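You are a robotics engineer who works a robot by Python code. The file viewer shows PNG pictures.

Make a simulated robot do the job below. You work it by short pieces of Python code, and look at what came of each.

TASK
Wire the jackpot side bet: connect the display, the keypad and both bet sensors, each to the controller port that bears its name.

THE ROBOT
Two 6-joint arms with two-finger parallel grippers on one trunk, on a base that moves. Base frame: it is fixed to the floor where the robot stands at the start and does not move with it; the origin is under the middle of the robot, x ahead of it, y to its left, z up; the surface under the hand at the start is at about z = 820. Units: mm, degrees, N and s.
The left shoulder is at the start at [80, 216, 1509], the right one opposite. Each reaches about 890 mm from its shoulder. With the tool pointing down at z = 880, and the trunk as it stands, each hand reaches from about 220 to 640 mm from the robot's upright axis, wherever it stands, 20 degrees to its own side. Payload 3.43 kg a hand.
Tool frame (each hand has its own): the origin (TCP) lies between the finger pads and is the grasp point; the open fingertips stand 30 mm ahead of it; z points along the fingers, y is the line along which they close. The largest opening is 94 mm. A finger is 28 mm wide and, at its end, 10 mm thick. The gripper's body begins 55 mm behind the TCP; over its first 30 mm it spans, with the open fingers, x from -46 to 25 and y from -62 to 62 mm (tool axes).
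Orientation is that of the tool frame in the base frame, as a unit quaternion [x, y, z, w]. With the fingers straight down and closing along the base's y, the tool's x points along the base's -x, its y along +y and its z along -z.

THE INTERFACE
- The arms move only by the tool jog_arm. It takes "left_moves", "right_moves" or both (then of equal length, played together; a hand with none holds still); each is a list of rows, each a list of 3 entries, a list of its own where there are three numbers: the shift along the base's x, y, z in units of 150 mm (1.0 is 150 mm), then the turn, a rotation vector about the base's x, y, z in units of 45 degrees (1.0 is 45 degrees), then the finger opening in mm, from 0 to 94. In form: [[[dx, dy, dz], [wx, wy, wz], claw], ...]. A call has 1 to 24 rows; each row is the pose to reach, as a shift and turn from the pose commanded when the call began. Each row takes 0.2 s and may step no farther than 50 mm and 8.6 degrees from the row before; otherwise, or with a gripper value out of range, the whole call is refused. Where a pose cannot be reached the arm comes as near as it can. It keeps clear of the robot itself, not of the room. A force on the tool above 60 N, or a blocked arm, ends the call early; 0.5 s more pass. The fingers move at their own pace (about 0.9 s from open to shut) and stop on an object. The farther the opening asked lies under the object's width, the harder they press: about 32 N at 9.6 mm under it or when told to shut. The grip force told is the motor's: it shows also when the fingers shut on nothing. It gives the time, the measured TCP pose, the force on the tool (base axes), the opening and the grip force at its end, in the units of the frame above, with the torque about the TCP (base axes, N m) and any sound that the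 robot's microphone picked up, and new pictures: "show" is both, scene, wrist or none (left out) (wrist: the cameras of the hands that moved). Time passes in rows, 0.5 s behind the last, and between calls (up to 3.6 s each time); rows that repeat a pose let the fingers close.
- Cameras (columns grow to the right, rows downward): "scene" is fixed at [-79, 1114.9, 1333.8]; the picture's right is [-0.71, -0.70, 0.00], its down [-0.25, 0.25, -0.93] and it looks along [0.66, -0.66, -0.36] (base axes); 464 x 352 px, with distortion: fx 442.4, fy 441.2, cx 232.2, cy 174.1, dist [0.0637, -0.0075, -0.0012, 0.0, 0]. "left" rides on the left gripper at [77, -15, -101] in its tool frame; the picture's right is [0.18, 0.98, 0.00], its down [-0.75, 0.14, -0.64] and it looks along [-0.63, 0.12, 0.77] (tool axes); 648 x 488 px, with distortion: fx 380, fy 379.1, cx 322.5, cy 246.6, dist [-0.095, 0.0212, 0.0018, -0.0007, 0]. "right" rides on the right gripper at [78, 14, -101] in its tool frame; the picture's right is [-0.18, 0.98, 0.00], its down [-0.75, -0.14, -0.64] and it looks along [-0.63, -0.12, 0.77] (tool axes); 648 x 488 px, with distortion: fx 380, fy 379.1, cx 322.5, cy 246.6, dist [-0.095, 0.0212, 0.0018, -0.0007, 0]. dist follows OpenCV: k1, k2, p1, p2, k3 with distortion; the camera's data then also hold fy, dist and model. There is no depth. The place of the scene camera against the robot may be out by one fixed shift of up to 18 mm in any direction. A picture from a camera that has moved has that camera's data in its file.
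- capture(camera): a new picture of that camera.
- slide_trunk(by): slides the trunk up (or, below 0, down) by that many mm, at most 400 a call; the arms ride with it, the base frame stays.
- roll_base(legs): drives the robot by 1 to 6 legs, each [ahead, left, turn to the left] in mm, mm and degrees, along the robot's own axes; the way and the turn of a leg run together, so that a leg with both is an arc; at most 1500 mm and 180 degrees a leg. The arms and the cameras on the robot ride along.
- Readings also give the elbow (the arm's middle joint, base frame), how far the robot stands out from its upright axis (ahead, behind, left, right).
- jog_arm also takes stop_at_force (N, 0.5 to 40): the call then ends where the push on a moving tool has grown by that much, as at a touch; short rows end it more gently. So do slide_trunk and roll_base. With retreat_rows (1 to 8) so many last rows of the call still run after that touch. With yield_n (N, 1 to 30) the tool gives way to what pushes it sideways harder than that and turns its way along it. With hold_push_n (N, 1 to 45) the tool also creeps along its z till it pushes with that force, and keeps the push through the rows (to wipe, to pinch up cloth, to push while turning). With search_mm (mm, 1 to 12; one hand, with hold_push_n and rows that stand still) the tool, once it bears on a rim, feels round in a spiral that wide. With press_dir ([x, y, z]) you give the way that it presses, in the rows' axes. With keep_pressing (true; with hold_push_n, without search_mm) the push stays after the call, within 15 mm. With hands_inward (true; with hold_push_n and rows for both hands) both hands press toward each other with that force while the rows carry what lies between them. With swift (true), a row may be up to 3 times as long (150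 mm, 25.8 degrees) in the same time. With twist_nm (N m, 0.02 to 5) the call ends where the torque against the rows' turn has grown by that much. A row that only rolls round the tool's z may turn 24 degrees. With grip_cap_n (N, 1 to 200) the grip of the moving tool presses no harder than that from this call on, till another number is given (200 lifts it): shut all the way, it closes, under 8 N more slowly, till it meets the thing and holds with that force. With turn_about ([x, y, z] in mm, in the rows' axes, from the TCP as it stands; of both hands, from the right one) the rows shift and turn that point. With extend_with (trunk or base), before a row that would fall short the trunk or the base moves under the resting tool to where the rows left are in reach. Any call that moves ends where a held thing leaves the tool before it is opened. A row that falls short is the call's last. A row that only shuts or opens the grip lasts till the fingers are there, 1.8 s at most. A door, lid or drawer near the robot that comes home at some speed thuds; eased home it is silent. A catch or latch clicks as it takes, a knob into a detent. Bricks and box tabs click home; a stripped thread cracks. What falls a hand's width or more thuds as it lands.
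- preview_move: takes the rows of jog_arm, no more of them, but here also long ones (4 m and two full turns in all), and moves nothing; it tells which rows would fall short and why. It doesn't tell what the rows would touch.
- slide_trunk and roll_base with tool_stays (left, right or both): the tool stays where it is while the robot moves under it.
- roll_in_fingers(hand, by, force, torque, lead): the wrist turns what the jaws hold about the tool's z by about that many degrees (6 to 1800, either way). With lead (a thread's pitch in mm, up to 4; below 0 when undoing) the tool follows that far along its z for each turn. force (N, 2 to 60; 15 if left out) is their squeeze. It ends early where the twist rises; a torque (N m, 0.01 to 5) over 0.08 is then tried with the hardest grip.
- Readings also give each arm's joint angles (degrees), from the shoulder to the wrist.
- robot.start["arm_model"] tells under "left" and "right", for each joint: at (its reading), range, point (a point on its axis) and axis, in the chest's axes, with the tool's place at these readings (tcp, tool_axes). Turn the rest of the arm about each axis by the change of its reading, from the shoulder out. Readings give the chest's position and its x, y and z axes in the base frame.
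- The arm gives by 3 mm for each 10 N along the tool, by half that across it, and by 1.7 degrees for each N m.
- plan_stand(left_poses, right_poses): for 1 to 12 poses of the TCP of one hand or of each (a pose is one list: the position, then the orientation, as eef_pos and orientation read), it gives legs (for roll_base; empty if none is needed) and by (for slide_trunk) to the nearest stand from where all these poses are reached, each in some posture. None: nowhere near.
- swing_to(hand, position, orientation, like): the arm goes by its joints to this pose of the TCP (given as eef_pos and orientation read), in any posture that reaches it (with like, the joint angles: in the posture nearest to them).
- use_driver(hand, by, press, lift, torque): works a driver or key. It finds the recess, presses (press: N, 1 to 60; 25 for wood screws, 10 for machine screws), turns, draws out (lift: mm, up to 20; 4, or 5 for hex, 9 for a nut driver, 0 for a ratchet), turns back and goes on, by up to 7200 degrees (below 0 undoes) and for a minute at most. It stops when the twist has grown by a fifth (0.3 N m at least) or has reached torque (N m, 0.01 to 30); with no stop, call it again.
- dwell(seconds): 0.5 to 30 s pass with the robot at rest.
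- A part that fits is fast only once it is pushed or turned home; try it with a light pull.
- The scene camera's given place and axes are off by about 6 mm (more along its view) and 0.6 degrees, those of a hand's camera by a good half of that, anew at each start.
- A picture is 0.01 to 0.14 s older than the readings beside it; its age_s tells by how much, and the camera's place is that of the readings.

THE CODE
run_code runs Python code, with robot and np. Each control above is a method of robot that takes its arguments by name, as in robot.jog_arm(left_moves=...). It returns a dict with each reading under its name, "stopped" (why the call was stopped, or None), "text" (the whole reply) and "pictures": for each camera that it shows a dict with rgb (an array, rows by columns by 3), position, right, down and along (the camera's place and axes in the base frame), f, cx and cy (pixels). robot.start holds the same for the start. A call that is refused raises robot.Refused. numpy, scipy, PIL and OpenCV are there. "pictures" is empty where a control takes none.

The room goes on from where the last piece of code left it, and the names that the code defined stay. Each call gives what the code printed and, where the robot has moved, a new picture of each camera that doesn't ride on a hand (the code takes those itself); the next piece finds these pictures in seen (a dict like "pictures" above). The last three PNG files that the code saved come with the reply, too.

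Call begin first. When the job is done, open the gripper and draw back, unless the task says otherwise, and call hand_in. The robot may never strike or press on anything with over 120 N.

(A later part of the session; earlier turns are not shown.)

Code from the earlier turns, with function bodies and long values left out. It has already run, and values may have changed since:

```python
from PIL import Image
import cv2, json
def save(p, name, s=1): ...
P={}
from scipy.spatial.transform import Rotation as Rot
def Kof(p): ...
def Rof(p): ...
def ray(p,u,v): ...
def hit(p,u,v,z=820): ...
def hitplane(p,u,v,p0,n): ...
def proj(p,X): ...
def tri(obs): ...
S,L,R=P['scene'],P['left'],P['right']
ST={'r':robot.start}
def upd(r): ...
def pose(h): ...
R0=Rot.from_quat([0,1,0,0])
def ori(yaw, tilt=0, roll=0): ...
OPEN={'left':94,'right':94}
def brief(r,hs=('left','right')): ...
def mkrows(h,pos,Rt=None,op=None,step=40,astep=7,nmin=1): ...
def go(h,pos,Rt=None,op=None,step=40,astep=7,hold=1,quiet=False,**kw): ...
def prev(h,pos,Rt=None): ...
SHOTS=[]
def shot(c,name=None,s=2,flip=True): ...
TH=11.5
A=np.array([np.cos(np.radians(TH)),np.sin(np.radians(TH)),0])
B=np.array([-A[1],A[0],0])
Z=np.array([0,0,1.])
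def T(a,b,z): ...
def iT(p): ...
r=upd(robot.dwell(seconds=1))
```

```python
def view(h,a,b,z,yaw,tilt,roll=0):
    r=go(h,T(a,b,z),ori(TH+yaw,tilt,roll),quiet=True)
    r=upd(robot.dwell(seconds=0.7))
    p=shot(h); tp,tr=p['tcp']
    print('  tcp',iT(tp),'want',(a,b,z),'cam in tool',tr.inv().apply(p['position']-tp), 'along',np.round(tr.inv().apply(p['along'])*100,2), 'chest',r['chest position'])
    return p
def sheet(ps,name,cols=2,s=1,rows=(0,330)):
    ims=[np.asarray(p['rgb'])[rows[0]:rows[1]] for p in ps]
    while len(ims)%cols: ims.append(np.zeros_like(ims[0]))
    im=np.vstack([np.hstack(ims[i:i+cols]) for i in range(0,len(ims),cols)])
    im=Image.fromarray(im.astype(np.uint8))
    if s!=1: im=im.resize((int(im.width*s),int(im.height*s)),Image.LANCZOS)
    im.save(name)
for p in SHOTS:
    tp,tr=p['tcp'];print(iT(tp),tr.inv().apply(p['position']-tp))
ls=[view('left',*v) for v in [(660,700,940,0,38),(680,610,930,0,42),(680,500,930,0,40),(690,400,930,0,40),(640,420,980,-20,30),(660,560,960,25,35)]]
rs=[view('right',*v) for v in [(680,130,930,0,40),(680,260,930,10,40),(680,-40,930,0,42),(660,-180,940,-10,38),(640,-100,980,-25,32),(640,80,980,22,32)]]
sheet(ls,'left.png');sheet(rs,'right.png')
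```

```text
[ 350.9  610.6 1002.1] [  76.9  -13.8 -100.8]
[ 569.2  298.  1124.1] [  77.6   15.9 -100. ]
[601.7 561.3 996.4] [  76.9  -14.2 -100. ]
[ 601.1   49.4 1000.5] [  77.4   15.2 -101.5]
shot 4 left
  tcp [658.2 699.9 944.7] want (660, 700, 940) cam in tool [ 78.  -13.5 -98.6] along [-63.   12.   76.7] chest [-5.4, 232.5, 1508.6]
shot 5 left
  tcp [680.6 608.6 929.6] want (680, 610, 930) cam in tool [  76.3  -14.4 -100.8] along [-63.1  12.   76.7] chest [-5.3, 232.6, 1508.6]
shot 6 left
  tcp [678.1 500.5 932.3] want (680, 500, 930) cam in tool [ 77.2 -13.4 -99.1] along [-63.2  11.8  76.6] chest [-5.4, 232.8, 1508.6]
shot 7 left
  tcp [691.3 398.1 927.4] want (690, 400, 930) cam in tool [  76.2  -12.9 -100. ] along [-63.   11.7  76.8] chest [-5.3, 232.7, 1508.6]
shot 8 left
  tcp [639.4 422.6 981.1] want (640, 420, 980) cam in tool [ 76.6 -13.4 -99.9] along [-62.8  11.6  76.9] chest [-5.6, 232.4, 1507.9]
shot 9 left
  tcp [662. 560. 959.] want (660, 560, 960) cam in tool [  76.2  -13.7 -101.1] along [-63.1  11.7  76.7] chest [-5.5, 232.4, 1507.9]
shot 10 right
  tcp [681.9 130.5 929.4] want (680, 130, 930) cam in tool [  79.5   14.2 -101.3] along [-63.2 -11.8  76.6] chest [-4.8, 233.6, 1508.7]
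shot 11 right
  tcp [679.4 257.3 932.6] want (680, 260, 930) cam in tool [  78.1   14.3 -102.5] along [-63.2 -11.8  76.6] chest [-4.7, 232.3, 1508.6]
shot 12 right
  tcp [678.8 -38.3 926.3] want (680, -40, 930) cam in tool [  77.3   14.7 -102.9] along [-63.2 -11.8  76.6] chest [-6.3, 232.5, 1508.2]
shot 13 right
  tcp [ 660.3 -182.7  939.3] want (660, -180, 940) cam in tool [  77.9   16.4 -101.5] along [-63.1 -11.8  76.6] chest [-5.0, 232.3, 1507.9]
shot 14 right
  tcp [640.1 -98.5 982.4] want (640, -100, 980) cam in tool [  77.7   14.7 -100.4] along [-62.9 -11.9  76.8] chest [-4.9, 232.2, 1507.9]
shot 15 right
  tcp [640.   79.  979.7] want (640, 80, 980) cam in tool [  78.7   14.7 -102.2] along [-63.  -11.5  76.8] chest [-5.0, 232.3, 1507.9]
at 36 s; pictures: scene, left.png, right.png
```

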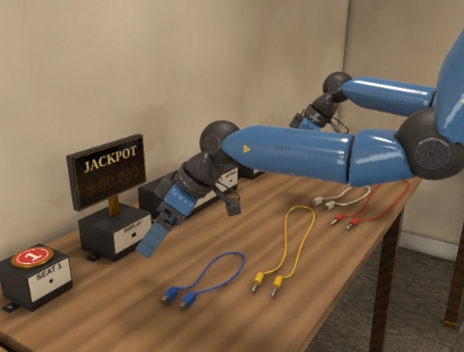

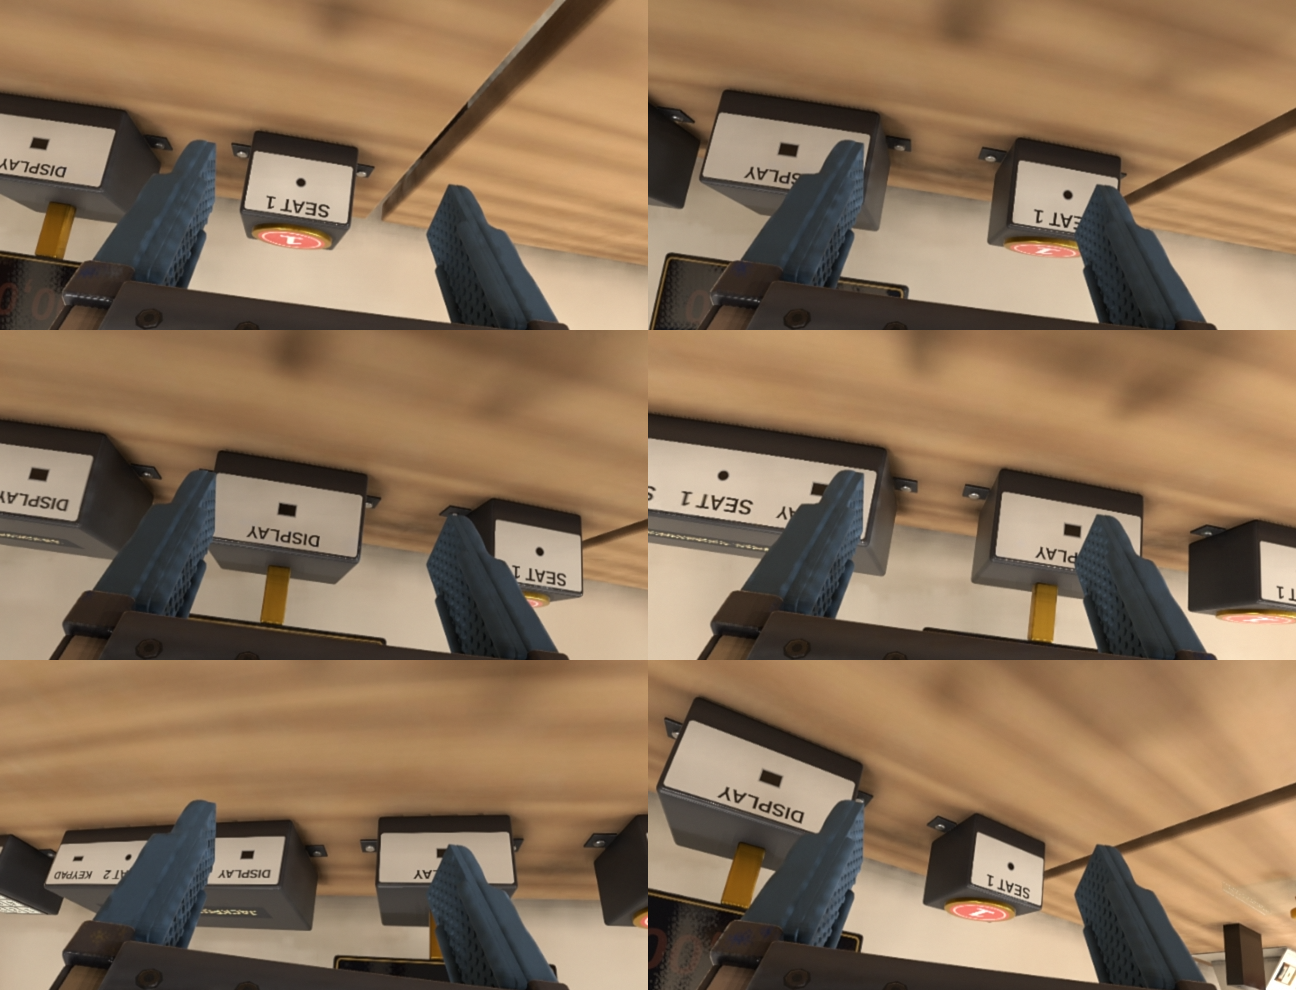

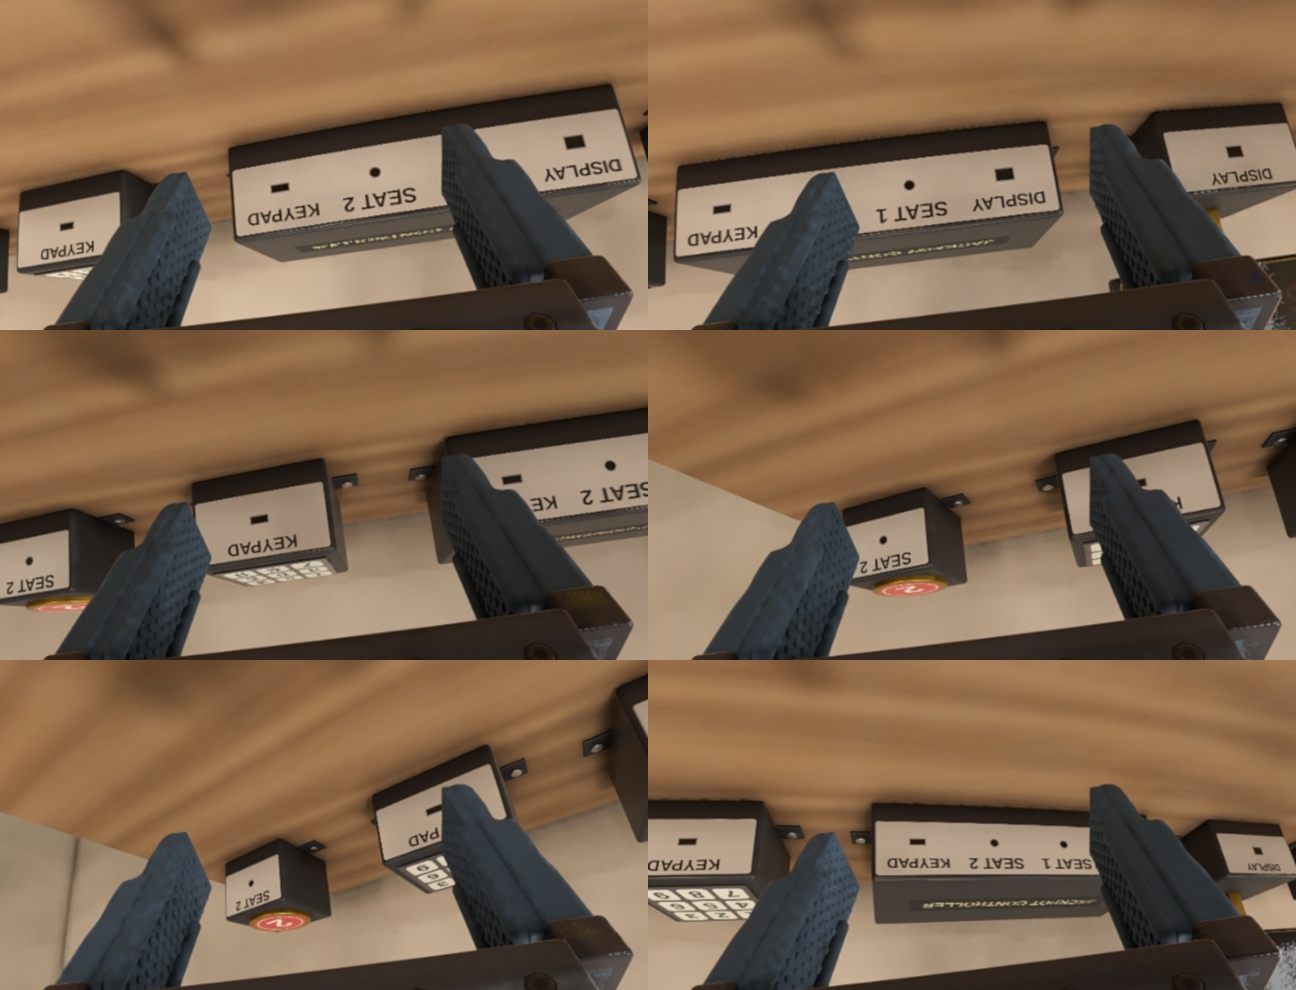

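```python
from scipy.optimize import least_squares
from scipy import ndimage as ndi
def blob(p,u,v,rad=16):
    g=np.asarray(p['rgb']).astype(float).mean(2)
    up=4
    u0,v0=int(round(u))-rad,int(round(v))-rad
    gp=np.pad(g,rad+2,mode='edge')[v0+rad+2:v0+3*rad+3,u0+rad+2:u0+3*rad+3]
    gi=cv2.resize(gp,None,fx=up,fy=up,interpolation=cv2.INTER_CUBIC)
    bg=np.percentile(gi,75); c=gi[(rad-2)*up:(rad+3)*up,(rad-2)*up:(rad+3)*up]; dk=c.min()
    lab,n=ndi.label(gi<(bg+dk)/2)
    iy,ix=np.unravel_index(c.argmin(),c.shape); l=lab[iy+(rad-2)*up,ix+(rad-2)*up]
    ys,xs=np.nonzero(lab==l)
    return (xs.mean()+.5)/up-.5+u0,(ys.mean()+.5)/up-.5+v0,len(xs)/up**2
man={2:dict(cD=(44,129),D=(229,156),S1=(432,190)),
3:dict(S2=(35,219),cK=(377,156),c1=(523,133),cD=(595,122)),
4:dict(D=(39,143),S1=(301,182)),5:dict(D=(140,149),S1=(419,194)),6:dict(cD=(39,144),D=(287,180),S1=(539,221)),7:dict(c1=(75,145),D=(424,200)),
8:dict(cK=(78,198),c2=(128,197),cD=(247,194)),9:dict(D=(122,118),S1=(362,206)),
10:dict(K=(66,226),cK=(280,187),c2=(375,172),cD=(574,142)),11:dict(cK=(74,209),c1=(261,185),cD=(356,174),D=(586,151)),
12:dict(S2=(29,230),K=(259,189),cK=(512,149),c2=(610,135)),13:dict(S2=(235,210)),14:dict(S2=(251,223)),15:dict(K=(39,181),cK=(269,181),c2=(346,183),c1=(415,184),D=(609,190)),
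1:dict(cD=(355,257),c1=(301,266),c2=(250,274)),0:dict(cD=(43,401))}
OBS=[]
for i,d in man.items():
    for k,(u,v) in d.items():
        x,y,ar=blob(SHOTS[i],u,v); 
        if abs(x-u)>2 or abs(y-v)>2: print('?',i,k,u,v,x,y,ar)
        if i>1: OBS.append((i,k,x,y))
names=['S1','D','cD','c1','c2','cK','K','S2']
PORT={}
for k in names:
    X,res=tri([(SHOTS[i],x,y) for i,kk,x,y in OBS if kk==k]); PORT[k]=X; print(k,iT(X),res)
def corr(p,c):
    q=dict(p); Rm=Rof(p); q['position']=np.array(p['position'])+Rm@c[:3]; Rn=Rm@Rot.from_rotvec(c[3:6],degrees=True).as_matrix()
    q['right'],q['down'],q['along']=Rn.T; return q
def resid(x):
    cc={'left':x[:6],'right':x[6:12]}; X=dict(zip(names,x[12:].reshape(-1,3))); out=[]
    for i,k,u,v in OBS: out+=list(proj(corr(SHOTS[i],cc[SHOTS[i]['cam']]),X[k])-(u,v))
    out=list(np.array(out)/0.5)
    for c in cc.values(): out+=list(c[:3]/2.5)+list(c[3:]/0.3)
    return np.array(out)
x0=np.r_[np.zeros(12),np.concatenate([PORT[k] for k in names])]
sol=least_squares(resid,x0); np.set_printoptions(precision=2)
print(sol.x[:6],sol.x[6:12]); rr=resid(sol.x)[:-12].reshape(-1,2)*.5; print('rms',rr.std())
for o,e in zip(OBS,rr): print(o[:2],e,end='; ')
print()
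for k,X in zip(names,sol.x[12:].reshape(-1,3)): print(k,iT(X))
```

```text
S1 [820.4 696.2 862.8] [1.5 1.9 0.9 1.9 2.7]
D [822.3 488.7 860.8] [1.5 1.8 1.7 2.6 3.3 2.5 2.8 5.5]
cD [826.7 301.9 858.2] [2.2 4.4 3.4 2.7 3.  5.4]
c1 [826.4 229.9 857.1] [2.9 6.1 6.3 2.4]
c2 [827.2 160.  857.2] [3.9 3.  3.8 3.1]
cK [825.5  86.5 857.8] [2.1 7.6 2.  6.2 3.7 2. ]
K [819.6 -99.2 860.4] [1.1 1.3 1.5]
S2 [ 818.2 -303.6  862.2] [1.8 0.3 0.6 2.3]
[ -3.07   1.29 -10.29   0.09  -0.07  -0.31] [ 3.24  0.59  5.01 -0.66  0.05 -0.09]
rms 0.6835338589254251
(2, 'cD') [0.17 0.  ]; (2, 'D') [0.55 0.41]; (2, 'S1') [0.88 0.56]; (3, 'S2') [0.77 0.46]; (3, 'cK') [ 0.39 -0.02]; (3, 'c1') [0.24 0.15]; (3, 'cD') [ 0.46 -0.04]; (4, 'D') [-0.52  1.72]; (4, 'S1') [-0.54  1.36]; (5, 'D') [0.16 0.01]; (5, 'S1') [0.25 0.2 ]; (6, 'cD') [-0.02 -0.52]; (6, 'D') [-0.07 -0.41]; (6, 'S1') [-0.43 -0.61]; (7, 'c1') [-0.6   0.44]; (7, 'D') [-0.28  0.83]; (8, 'cK') [-0.05 -0.14]; (8, 'c2') [ 0.29 -0.32]; (8, 'cD') [-0.32 -0.06]; (9, 'D') [ 0.45 -1.77]; (9, 'S1') [ 0.29 -1.63]; (10, 'K') [-0.25  0.75]; (10, 'cK') [-0.39  1.3 ]; (10, 'c2') [-0.19  0.89]; (10, 'cD') [-0.52  1.48]; (11, 'cK') [ 0.13 -1.17]; (11, 'c1') [ 0.68 -1.13]; (11, 'cD') [ 0.5  -1.03]; (11, 'D') [ 0.69 -0.53]; (12, 'S2') [-0.14 -0.32]; (12, 'K') [-0.09 -1.37]; (12, 'cK') [ 0.14 -0.58]; (12, 'c2') [ 0.24 -0.87]; (13, 'S2') [0.03 0.95]; (14, 'S2') [-0.77 -1.13]; (15, 'K') [0.17 0.82]; (15, 'cK') [-0.23  0.69]; (15, 'c2') [-0.26  0.32]; (15, 'c1') [-0.65  0.54]; (15, 'D') [-1.15  0.18]; 
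S1 [815.36 692.42 864.18]
D [817.51 482.62 864.49]
cD [819.61 298.06 864.39]
c1 [821.3  228.43 864.12]
c2 [821.81 158.67 863.93]
cK [822.42  88.61 864.37]
K [824.55 -95.45 864.21]
S2 [ 826.73 -303.97  865.56]
at 36 s; pictures: none, as the robot has not moved
```

```python
def camtool(h):
    ps=[p for p in SHOTS if p['cam']==h]
    pos=np.mean([p['tcp'][1].inv().apply(p['position']-p['tcp'][0]) for p in ps],0)
    Rm=Rot.from_matrix([p['tcp'][1].inv().as_matrix()@Rof(p) for p in ps]).mean().as_matrix()
    q=dict(ps[0]); q['position']=pos; q['right'],q['down'],q['along']=Rm.T; return q
CT={h:camtool(h) for h in ['left','right']}
def crop(p,u0,v0,u1,v1,s,name,marks=(),grid=10,gamma=1.0):
    im=np.asarray(p['rgb'])[v0:v1,u0:u1].astype(np.uint8)
    if gamma!=1: im=(255*(im/255.)**gamma).astype(np.uint8)
    im=cv2.resize(im,None,fx=s,fy=s,interpolation=cv2.INTER_CUBIC)
    f=lambda u,v:(int(round((u-u0+.5)*s-.5)),int(round((v-v0+.5)*s-.5)))
    if grid:
        for u in range(-(-u0//grid)*grid,u1,grid):
            x=f(u,0)[0]; cv2.line(im,(x,0),(x,6),(0,255,255),1)
            if (u//grid)%2==0: cv2.putText(im,str(u),(x-12,18),0,0.4,(0,255,255),1)
        for v in range(-(-v0//grid)*grid,v1,grid):
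            y=f(0,v)[1]; cv2.line(im,(0,y),(6,y),(0,255,255),1)
            if (v//grid)%2==0: cv2.putText(im,str(v),(8,y+4),0,0.4,(0,255,255),1)
    for m in marks:
        col=m[2] if len(m)>2 else (0,255,0)
        cv2.drawMarker(im,f(m[0],m[1]),col,cv2.MARKER_CROSS,9,1)
    if name: Image.fromarray(im).save(name)
    return im
for h,i,c in [('left',9,sol.x[:6]),('right',13,sol.x[6:12])]:
    print(h,CT[h]['position'],CT[h]['right'],CT[h]['down'],CT[h]['along'])
    pts=[(x,y,z) for y in (-47,47) for x in (-14,14) for z in (30,0)]
    uv=proj(CT[h],pts); uv2=proj(corr(CT[h],c),pts); print(uv)
    crop(SHOTS[i],130,100,530,330,3,h+'.png',[(*m,(0,255,0)) for m in uv]+[(*m,(255,0,0)) for m in uv2],gamma=0.7)
```

```text
left [  76.78  -13.67 -100.04] [0.18 0.98 0.  ] [-0.75  0.14 -0.64] [-0.63  0.12  0.77]
[[201.2  198.46]
 [179.93 245.42]
 [200.58 134.64]
 [175.44 175.31]
 [421.31 231.96]
 [437.1  280.84]
 [445.56 176.51]
 [468.34 221.7 ]]
right [  78.01   15.02 -101.55] [-0.18  0.98 -0.  ] [-0.75 -0.14 -0.64] [-0.63 -0.12  0.77]
[[222.4  232.33]
 [206.63 280.61]
 [198.23 177.67]
 [175.63 222.41]
 [439.47 199.22]
 [459.68 245.59]
 [439.53 136.45]
 [463.27 176.8 ]]
at 36 s; pictures: left.png, right.png
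```

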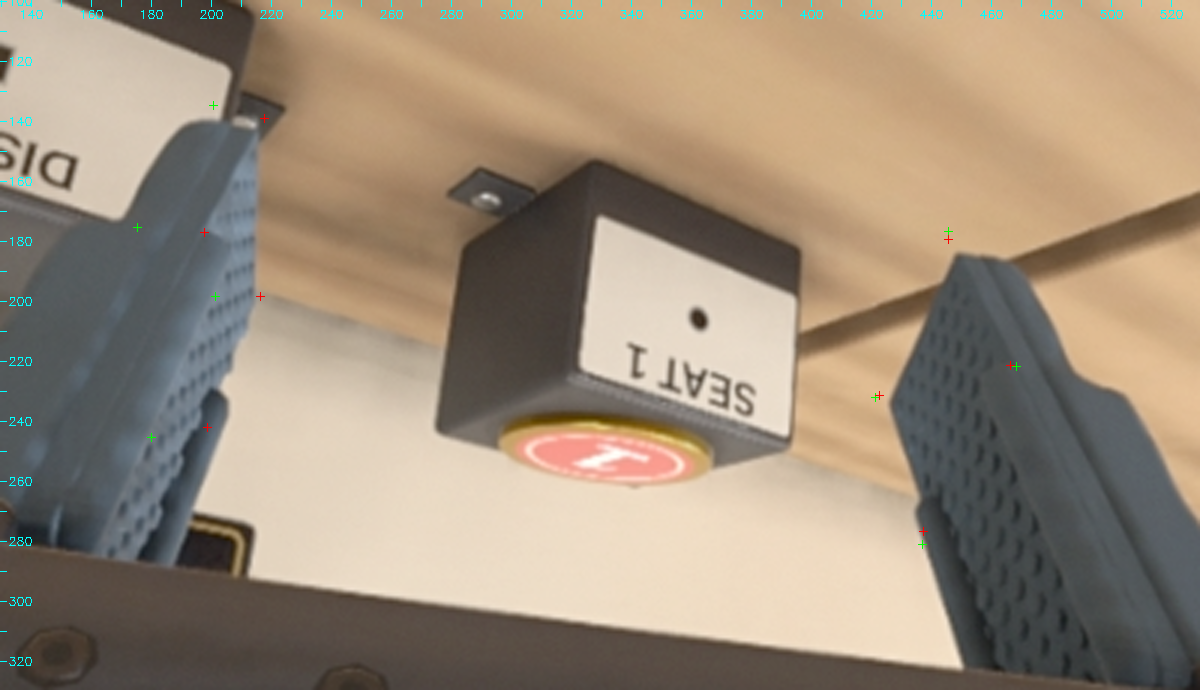

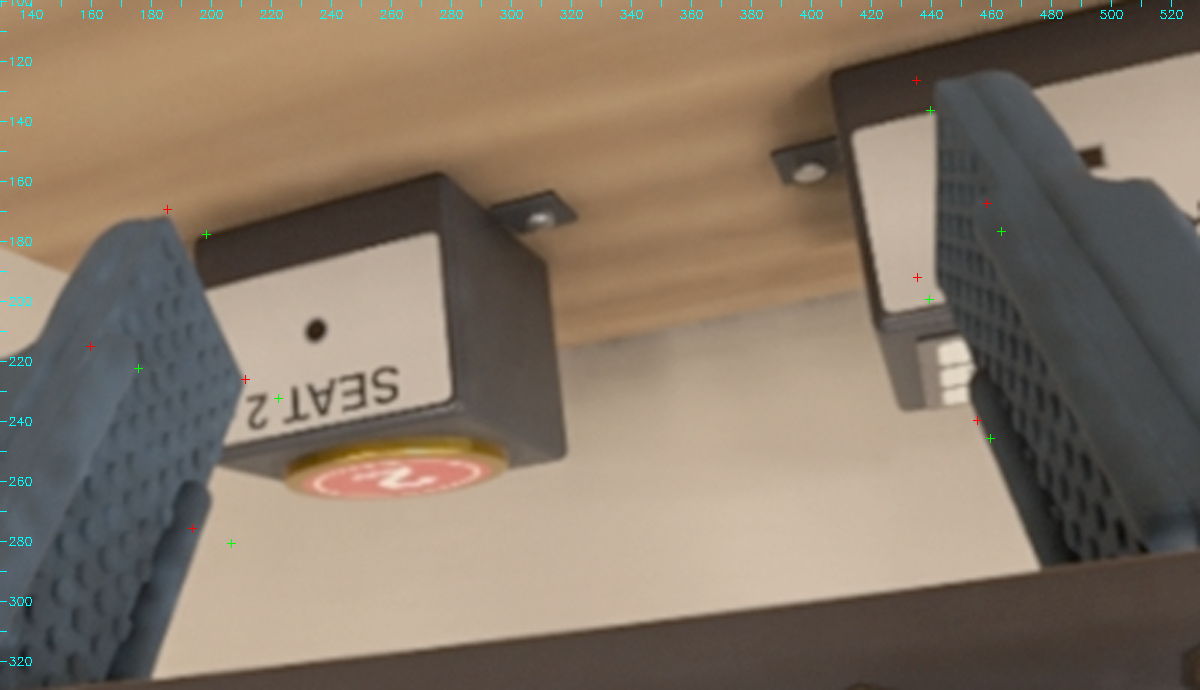

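```python
CMD={h:list(pose(h)) for h in ['left','right']}
def mkrows(h,pos,Rt=None,op=None,step=40,astep=7,nmin=1):
    p0,r0=CMD[h]
    if pos is None: pos=p0
    d=np.array(pos,float)-p0
    w=np.zeros(3) if Rt is None else (Rt*r0.inv()).as_rotvec(degrees=True)
    n=max(nmin,int(np.ceil(np.linalg.norm(d)/step)),int(np.ceil(np.linalg.norm(w)/astep)))
    op=OPEN[h] if op is None else op
    return [[(d*(i+1)/n/150).tolist(),(w*(i+1)/n/45).tolist(),float(op)] for i in range(n)]
ERR={'left':[],'right':[]}
def jog(h,rows,**kw):
    r=upd(robot.jog_arm(**{h+'_moves':rows},**kw)); OPEN[h]=rows[-1][2]
    p0,r0=CMD[h]
    CMD[h]=[p0+np.array(rows[-1][0])*150, Rot.from_rotvec(np.array(rows[-1][1])*45,degrees=True)*r0]
    p,q=pose(h)
    if r['stopped'] or 'hold_push_n' in kw or 'yield_n' in kw or np.linalg.norm(p-CMD[h][0])>8:
        print('resync',h,'cmd was',iT(CMD[h][0]),'is',iT(p)); CMD[h]=[p,q]; ERR[h]=[]
    else: ERR[h].append(np.r_[p-CMD[h][0],(q*CMD[h][1].inv()).as_rotvec(degrees=True)])
    return r
def go(h,pos,Rt=None,op=None,step=40,astep=7,hold=1,quiet=False,**kw):
    while True:
        rows=mkrows(h,pos,Rt,op,step,astep)
        more=len(rows)+hold>24
        rows=rows[:22] if more else rows+[rows[-1]]*hold
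        r=jog(h,rows,**kw)
        if not more or r['stopped']: break
    if not quiet or r['stopped']: brief(r,(h,))
    return r
def shot(c,name=None,s=2):
    p=robot.capture(camera=c)['pictures'][c]; p=dict(p); p['cam']=c
    if c!='scene': p['tcp']=pose(c); p['cmd']=tuple(CMD[c])
    p['reading']=ST['r']
    SHOTS.append(p); p['id']=len(SHOTS)-1
    if name: save(p,name,s)
    return p
def view(h,a,b,z,yaw,tilt,roll=0):
    r=go(h,T(a,b,z),ori(TH+yaw,tilt,roll),quiet=True)
    r=upd(robot.dwell(seconds=0.7))
    p=shot(h); tp,tr=p['tcp']
    print('shot',p['id'],h,'tcp',iT(tp),'err',iT(tp)-(a,b,z),(tr*CMD[h][1].inv()).as_rotvec(degrees=True),'J',r[h+'_joint angles'])
    return p
CC={'left':sol.x[:6].copy(),'right':sol.x[6:12].copy()}
def C(p):
    if isinstance(p,int): p=SHOTS[p]
    return corr(p,CC[p['cam']]) if p['cam']!='scene' else p
for n,(u,v) in dict(b1=(1190,45),b2=(1185,128),w1=(85,151),w2=(118,226),r=(135,17)).items(): print(n,iT(hit(C(1),u/2,v/2,826)))
for n,(u,v) in dict(y1=(180,405),y2=(212,472)).items(): print(n,iT(hit(C(0),u/2,v/2,826)))
for n,(u,v) in dict(r1=(108,362),r2=(140,438),w1=(72,516),w2=(95,571)).items(): print(n,iT(hit(corr(L,CC['left']),u/2,v/2,826)))
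ls=[view('left',*v) for v in [(600,590,920,0,10),(490,450,920,0,5)]]
rs=[view('right',*v) for v in [(560,20,920,0,10),(470,90,920,0,5)]]
sheet(ls+rs,'left.png')
```

```text
b1 [598.9  565.17 826.  ]
b2 [639.01 571.62 826.  ]
w1 [543.81  15.45 826.  ]
w2 [583.76   8.82 826.  ]
r [495.01  77.11 826.  ]
y1 [490.25 415.35 826.  ]
y2 [528.95 423.57 826.  ]
r1 [455.11  76.29 826.  ]
r2 [496.78  73.2  826.  ]
w1 [546.22  11.7  826.  ]
w2 [587.57   4.11 826.  ]
shot 16 left tcp [599.93 588.81 920.2 ] err [-0.07 -1.19  0.2 ] [-0.3  -0.18 -0.  ] J [18.4, 18.4, 0.0, 68.4, 3.5, -77.3, -18.6]
shot 17 left tcp [488.22 450.51 920.1 ] err [-1.78  0.51  0.1 ] [-0.17  0.03  0.21] J [1.3, -1.4, 0.0, 94.4, 0.2, -87.9, -0.9]
shot 18 right tcp [558.67  22.37 921.9 ] err [-1.33  2.37  1.9 ] [-0.22  0.17  0.01] J [-1.5, 7.8, 0.0, 83.4, -0.3, -81.3, 1.2]
shot 19 right tcp [468.75  91.99 920.7 ] err [-1.25  1.99  0.7 ] [-0.16  0.03 -0.13] J [-13.7, -2.4, 0.0, 95.4, -1.2, -88.2, 13.4]
at 45 s; pictures: scene, left.png
```

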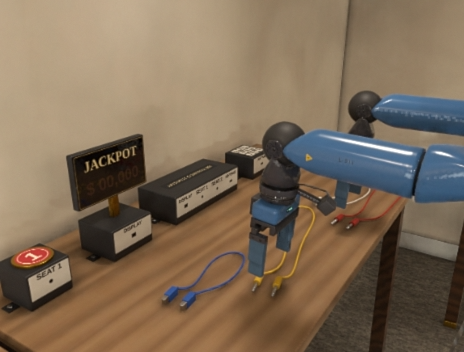

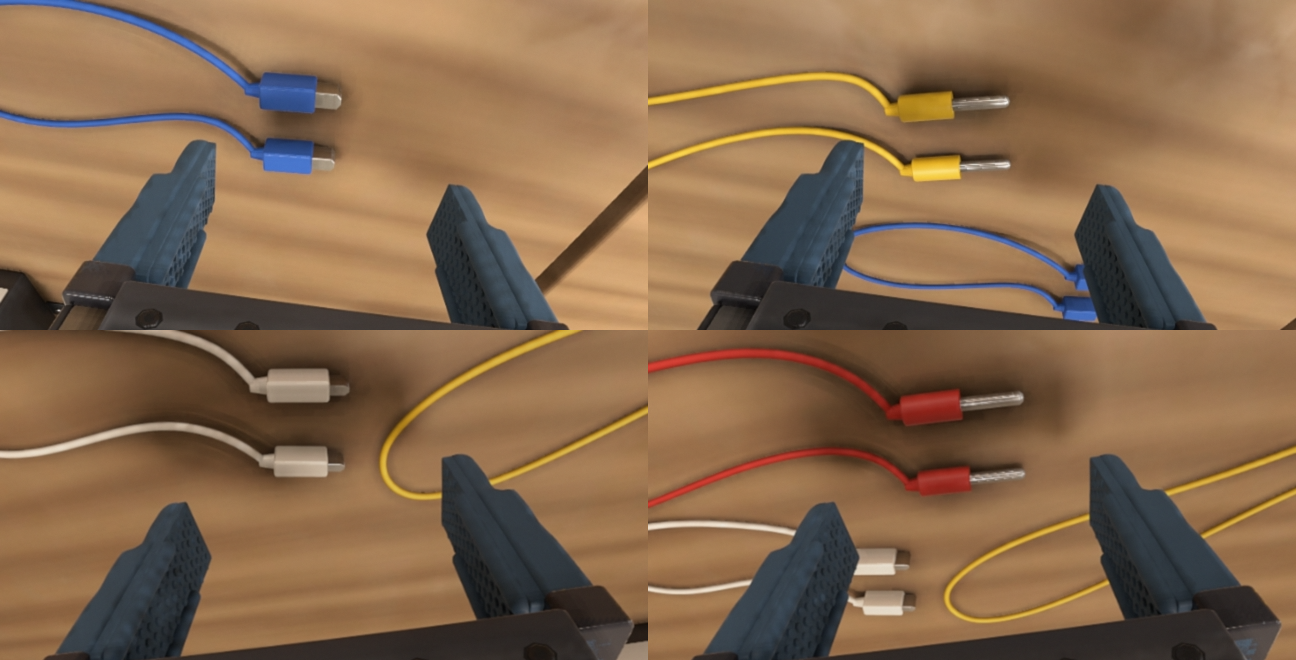

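```python
v20=view('left',505,440,910,80,5)
v21=view('left',620,590,910,80,5)
v22=view('left',620,540,900,-70,15)
v23=view('right',475,100,910,80,5)
v24=view('right',565,30,910,80,5)
v25=view('right',565,-20,900,-75,15)
sheet([v20,v21,v22,v23,v24,v25],'left.png')
ims=[crop(SHOTS[16],230,55,370,190,4,None),crop(SHOTS[18],230,20,370,155,4,None),crop(SHOTS[17],230,60,370,195,4,None),crop(SHOTS[19],240,40,380,175,4,None)]
Image.fromarray(np.vstack([np.hstack(ims[:2]),np.hstack(ims[2:])])).save('right.png')
```

```text
shot 20 left tcp [504.28 439.18 910.2 ] err [-0.72 -0.82  0.2 ] [0.11 0.02 0.04] J [-3.2, 4.0, 0.0, 86.4, -5.1, -89.8, 83.5]
shot 21 left tcp [619.76 587.94 909.2 ] err [-0.24 -2.06 -0.8 ] [0.11 0.02 0.04] J [14.6, 28.1, 0.0, 51.7, -4.8, -77.8, 66.6]
shot 22 left tcp [618.69 539.07 899.4 ] err [-1.31 -0.93 -0.6 ] [-0.21  0.36 -0.11] J [17.1, 27.5, 0.0, 49.8, 15.4, -77.2, -90.3]
shot 23 right tcp [474.39 101.15 910.8 ] err [-0.61  1.15  0.8 ] [ 0.03 -0.07  0.04] J [-11.5, 0.5, 0.0, 90.4, 4.6, -89.2, -68.8]
shot 24 right tcp [564.39  30.39 909.5 ] err [-0.61  0.39 -0.5 ] [ 0.03 -0.07  0.04] J [-0.3, 14.5, 0.0, 72.6, 4.9, -86.2, -80.4]
shot 25 right tcp [564.83 -19.09 899.6 ] err [-0.17  0.91 -0.4 ] [0.18 0.19 0.27] J [-2.7, 13.2, 0.0, 71.5, -14.6, -81.7, 78.9]
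at 68 s; pictures: scene, left.png, right.png
```

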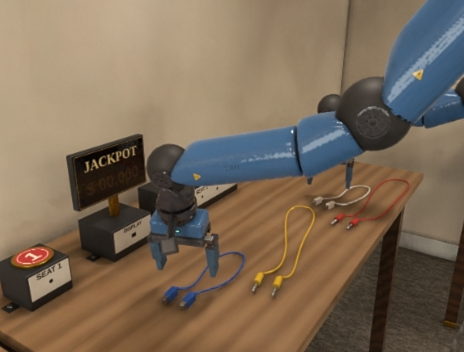

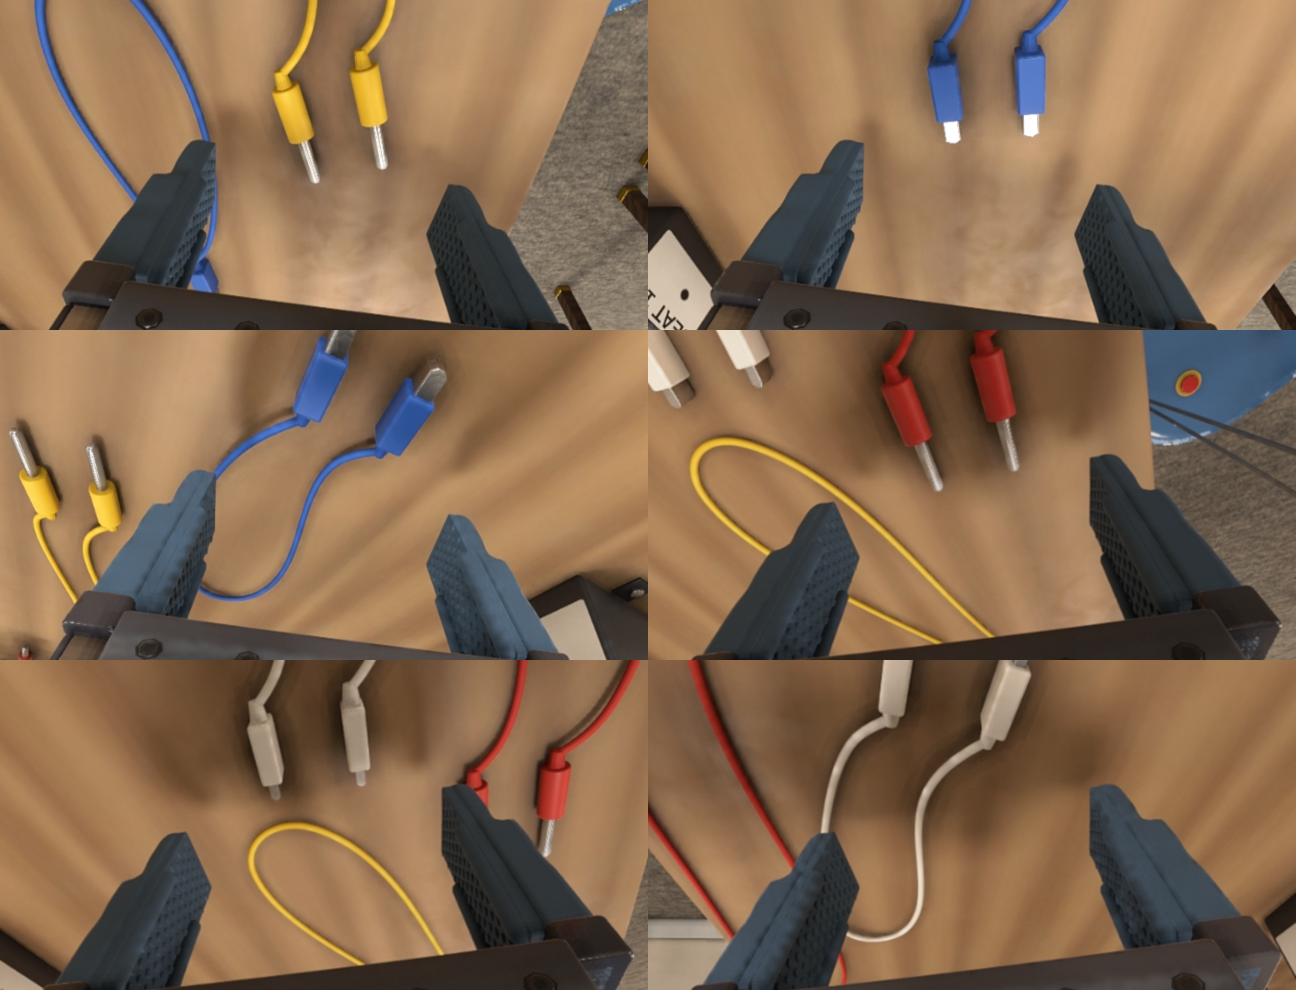

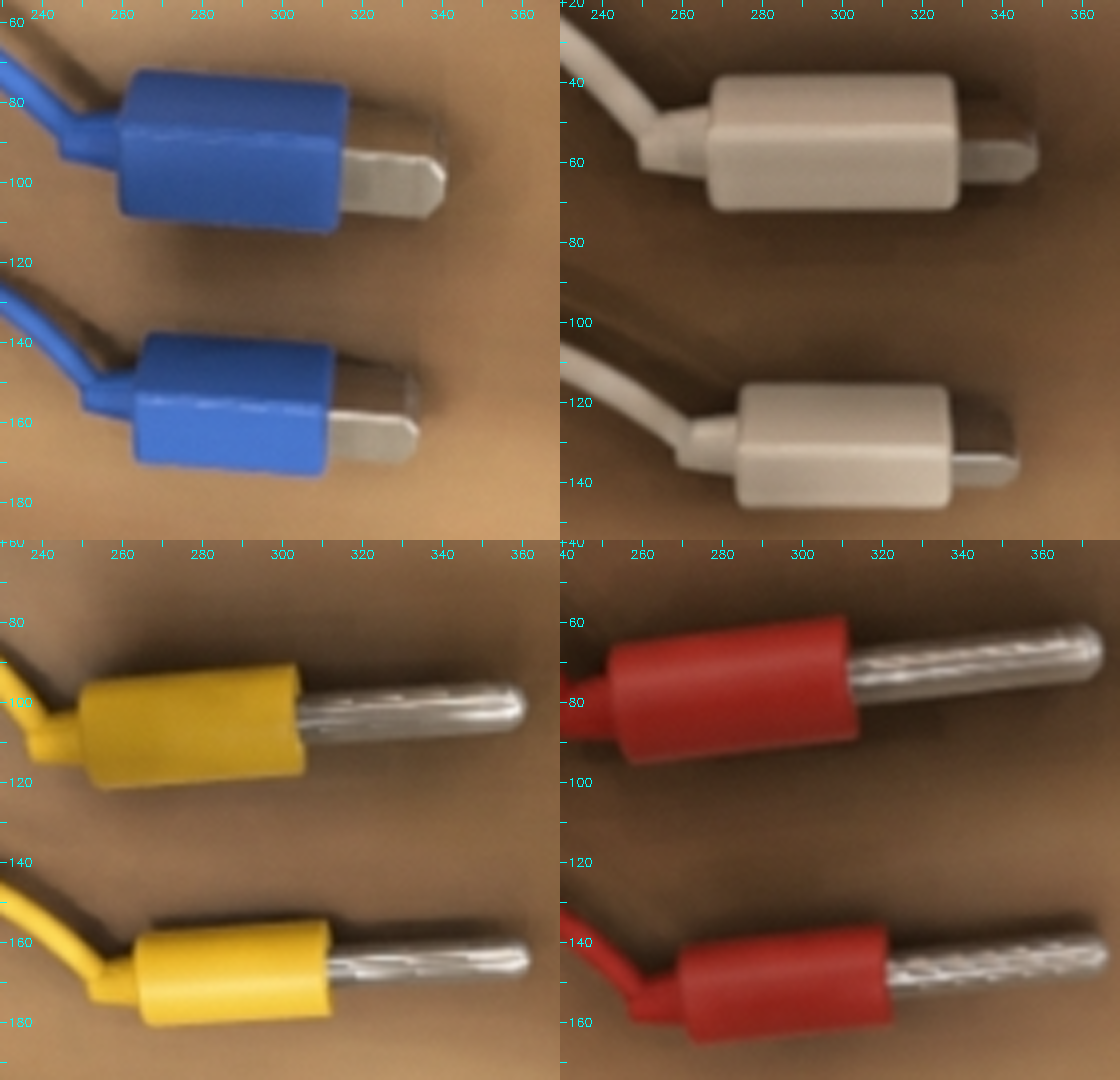

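```python
ims=[crop(SHOTS[21],265,20,415,160,4,None),crop(SHOTS[22],280,0,460,140,4,None)]
ims2=[crop(SHOTS[24],235,10,385,150,4,None),crop(SHOTS[23],0,0,180,140,4,None)]
Image.fromarray(np.vstack([np.hstack(ims),np.hstack(ims2)])).save('left.png')
ims=[crop(SHOTS[6],267,160,307,200,10,None,gamma=.6),crop(SHOTS[11],336,154,376,194,10,None,gamma=.6),crop(SHOTS[10],355,152,395,192,10,None,gamma=.6)]
ims2=[crop(SHOTS[10],260,167,300,207,10,None,gamma=.6),crop(SHOTS[12],239,169,279,209,10,None,gamma=.6),crop(SHOTS[4],281,162,321,202,10,None,gamma=.6)]
Image.fromarray(np.vstack([np.hstack(ims),np.hstack(ims2)])).save('right.png')
```

```text
at 68 s; pictures: left.png, right.png
```

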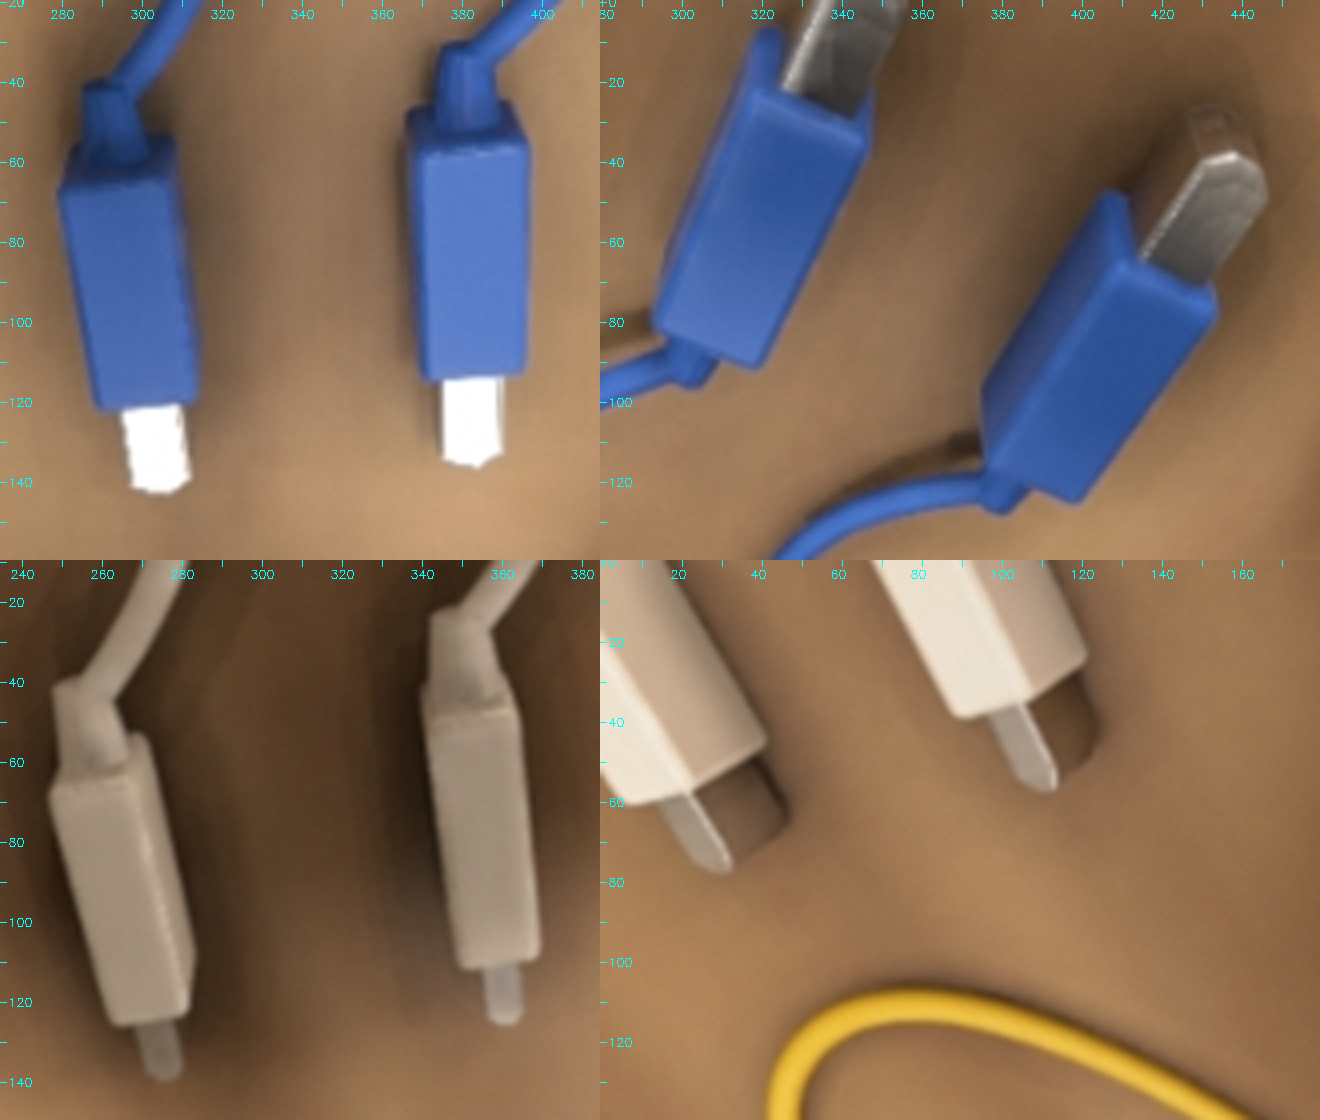

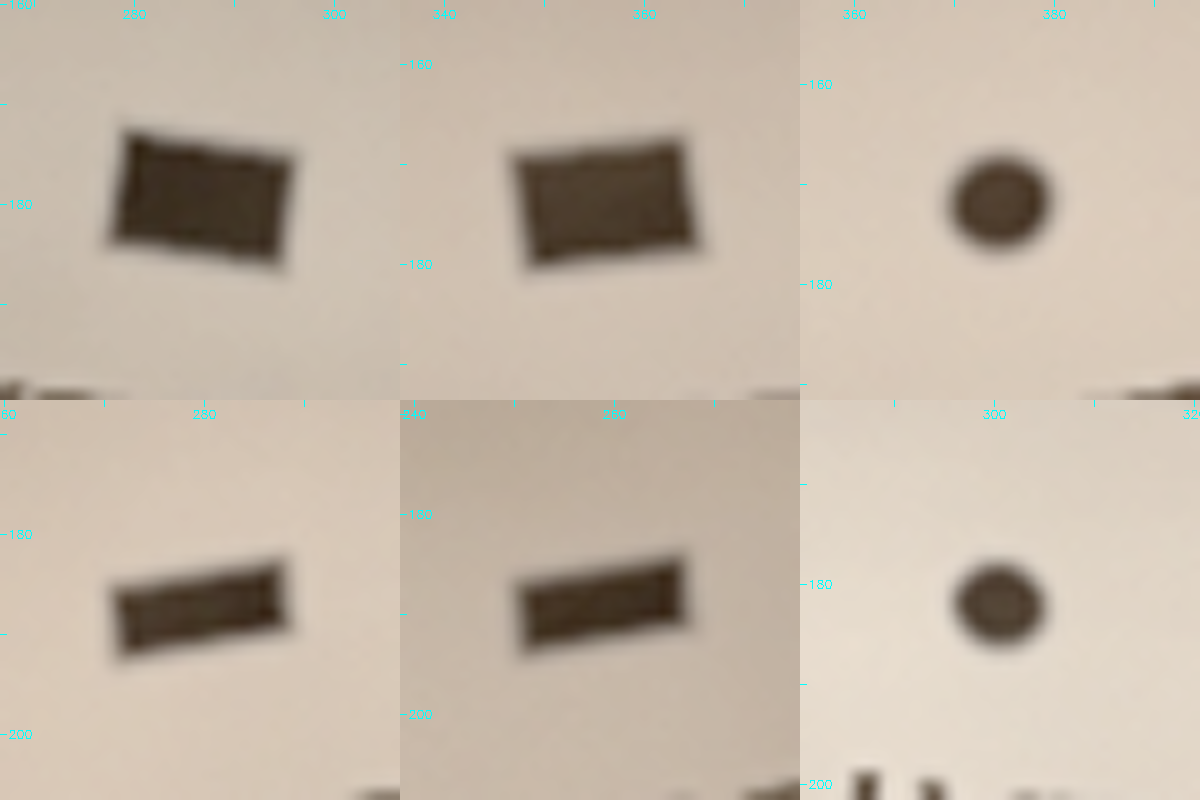

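```python
# extra features (top-face corners of the plugs, jack tips)
EX=[(16,'b1_rl',260.5,108),(21,'b1_rl',367.5,58),(22,'b1_rl',319,111.5)]
EX=[]
# blue near plug (b1: smaller a), blue far plug (b2)
EX+=[(16,'b1_fA',313.5,112.5),(21,'b1_fA',370.5,114.3),(22,'b1_fA',346,56.5)]
EX+=[(16,'b1_fN',315,90),(21,'b1_fN',395.5,112.5),(22,'b1_fN',320,43)]
EX+=[(16,'b1_rA',260,108),(21,'b1_rA',367.5,58),(22,'b1_rA',319,111.5)]
EX+=[(16,'b1_rN',259.5,86),(21,'b1_rN',396.5,56.5),(22,'b1_rN',293,102)]
EX+=[(16,'b2_fA',310.3,173),(21,'b2_fA',288.5,122),(22,'b2_fA',433.5,97)]
EX+=[(16,'b2_fN',311,157),(21,'b2_fN',314,119.5),(22,'b2_fN',410.5,83.5)]
EX+=[(16,'b2_rA',263.5,170),(21,'b2_rA',279,67),(22,'b2_rA',398,125.5)]
EX+=[(16,'b2_rN',263,153.5),(21,'b2_rN',308.5,63.5),(22,'b2_rN',375,113)]
EX+=[(18,'w1_fA',328.5,71.5),(24,'w1_fA',348.5,111.5),(23,'w1_fA',88.5,39)]
EX+=[(18,'w1_fN',329,51),(24,'w1_fN',369,109),(23,'w1_fN',106,34.5)]
EX+=[(18,'w2_fA',326.7,146),(24,'w2_fA',262.5,125.8),(23,'w2_fA',7,60.5)]
EX+=[(18,'w2_fN',327,131),(24,'w2_fN',281,123),(23,'w2_fN',23.5,56.5)]
EX+=[(18,'w1_rA',267,71.5),(24,'w1_rA',340.5,49.5),(18,'w2_rA',274,146),(24,'w2_rA',247,68)]
FING={'left':[((14,-47,30),(215.3,143)),((-14,-47,30),(214.5,202)),((14,47,30),(448.5,184.5)),((-14,47,30),(426.3,234))],
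      'right':[((14,-47,30),(186.3,172.5)),((-14,-47,30),(210.7,227)),((14,47,30),(442,128)),((-14,47,30),(442,195))]}
def BA(obs,verbose=True,sp=0.9,sr=0.13):
    keys=sorted({o[1] for o in obs}); ids=sorted({o[0] for o in obs})
    X0=np.array([tri([(C(i),u,v) for i,kk,u,v in obs if kk==k])[0] for k in keys])
    by={i:[(keys.index(k),u,v,0.3 if k in names else 0.9) for ii,k,u,v in obs if ii==i] for i in ids}
    def unpack(x): return {'left':x[:6],'right':x[6:12]},x[12:15],x[15:15+3*len(keys)].reshape(-1,3),x[15+3*len(keys):].reshape(-1,6)
    def camof(i,cc,d):
        p=SHOTS[i]; tp,tr=p['tcp']; ct=corr(CT[p['cam']],cc[p['cam']])
        Rw=(Rot.from_rotvec(d[3:],degrees=True)*tr).as_matrix()
        q=dict(p); q['position']=tp+d[:3]+Rw@ct['position']; q['right'],q['down'],q['along']=(Rw@Rof(ct)).T; return q
    def res(x):
        cc,fg,X,D=unpack(x); out=[]
        for i,d in zip(ids,D):
            b=np.array(by[i]); out.append(((proj(camof(i,cc,d),X[b[:,0].astype(int)]).reshape(-1,2)-b[:,1:3])/b[:,3:]).ravel())
        for h in cc:
            pts=np.array([f[0] for f in FING[h]],float); pts=pts+np.c_[np.sign(pts[:,0])*fg[0],np.sign(pts[:,1])*fg[1],np.ones(4)*fg[2]]
            out.append((proj(corr(CT[h],cc[h]),pts)-np.array([f[1] for f in FING[h]])).ravel()/1.2)
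            out.append(np.r_[cc[h][:3]/4,cc[h][3:]/.4])
        out.append(fg/[1,.5,1]); out.append((D/[sp,sp,sp,sr,sr,sr]).ravel())
        return np.concatenate(out)
    s=least_squares(res,np.r_[CC['left'],CC['right'],0,0,0,X0.ravel(),np.zeros(6*len(ids))])
    cc,fg,X,D=unpack(s.x)
    cov=np.sqrt(np.diag(np.linalg.inv(s.jac.T@s.jac)))
    if verbose:
        print('cost',2*s.cost,'dof',len(s.fun)-len(s.x));print(cc,cov[:12],fg); print('pose dev',D.std(0))
    return cc,dict(zip(keys,X)),{i:camof(i,cc,d) for i,d in zip(ids,D)},dict(zip(ids,D))
cc,XX,CAM,DD=BA(OBS+EX)
for k,v in XX.items(): print(k,iT(v))
for i in DD:
    if 'cmd' in SHOTS[i]: print(i,DD[i][:3],SHOTS[i]['cmd'][0]-SHOTS[i]['tcp'][0])
def face(i,pts,k): return np.array([iT(hitplane(CAM[i],u,v,XX[k],A)) for u,v in pts])
print('D port',face(6,[(279,172.7),(296,175.2),(294.6,186.2),(277.5,183.7)],'D'))
print('cK port',face(10,[(271,185.3),(287.8,182.8),(288.3,189.5),(271.5,192.5)],'cK'))
print('c2 port',face(10,[(369.6,172),(379.6,172),(374.6,167),(374.6,176.6)],'c2'))
print('S1 port',face(4,[(296,182),(305,182),(300.5,178),(300.5,186.3)],'S1'))
```

```text
cost 311.7532300155551 dof 110
{'left': array([-4.79, -0.03, -9.2 ,  0.27,  0.33, -0.12]), 'right': array([ 1.77,  1.12,  6.89, -0.05,  0.08, -0.03])} [0.59 0.85 1.08 0.21 0.17 0.1  0.48 0.83 0.98 0.22 0.15 0.1 ] [-0.35  0.71 -0.13]
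pose dev [0.81 0.74 0.59 0.03 0.05 0.04]
D [818.33 482.95 861.6 ]
K [827.7  -96.98 860.12]
S1 [814.28 692.27 862.38]
S2 [ 833.29 -310.15  858.93]
b1_fA [600.91 574.36 840.18]
b1_fN [589.58 573.28 839.62]
b1_rA [604.36 548.14 840.52]
b1_rN [592.35 546.96 841.42]
b2_fA [640.09 579.28 839.88]
b2_fN [628.41 578.22 839.47]
b2_rA [643.44 554.9  833.67]
b2_rN [630.73 553.78 833.32]
c1 [822.72 228.61 860.75]
c2 [824.02 158.51 860.52]
cD [821.31 298.57 861.07]
cK [825.27  88.34 860.31]
w1_fA [548.41  31.93 833.4 ]
w1_fN [539.1   33.51 834.77]
w1_rA [542.91   4.36 833.63]
w2_fA [588.54  24.12 833.33]
w2_fN [579.64  25.86 833.74]
w2_rA [582.16  -3.12 834.96]
16 [ 2.6  -2.15 -1.16] [-0.17  1.18 -0.2 ]
18 [ 0.11 -0.2  -0.2 ] [ 1.77 -2.06 -1.9 ]
21 [-0.6  -0.01  1.12] [-0.17  2.06  0.8 ]
22 [-2.    2.16  0.04] [1.09 1.17 0.6 ]
23 [-0.22  0.02  0.17] [ 0.83 -1.01 -0.8 ]
24 [0.11 0.19 0.03] [ 0.68 -0.26  0.5 ]
D port [[818.33 476.51 857.29]
 [818.33 489.34 857.14]
 [818.33 489.43 865.94]
 [818.33 476.62 866.06]]
cK port [[825.27  82.   857.55]
 [825.27  94.81 857.79]
 [825.27  94.66 863.  ]
 [825.27  81.86 863.18]]
c2 port [[824.02 155.01 860.11]
 [824.02 162.02 861.28]
 [824.02 159.08 856.95]
 [824.02 158.02 864.13]]
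S1 port [[814.28 688.73 863.02]
 [814.28 695.88 861.76]
 [814.28 691.85 858.98]
 [814.28 692.78 866.04]]
at 68 s; pictures: none, as the robot has not moved
```

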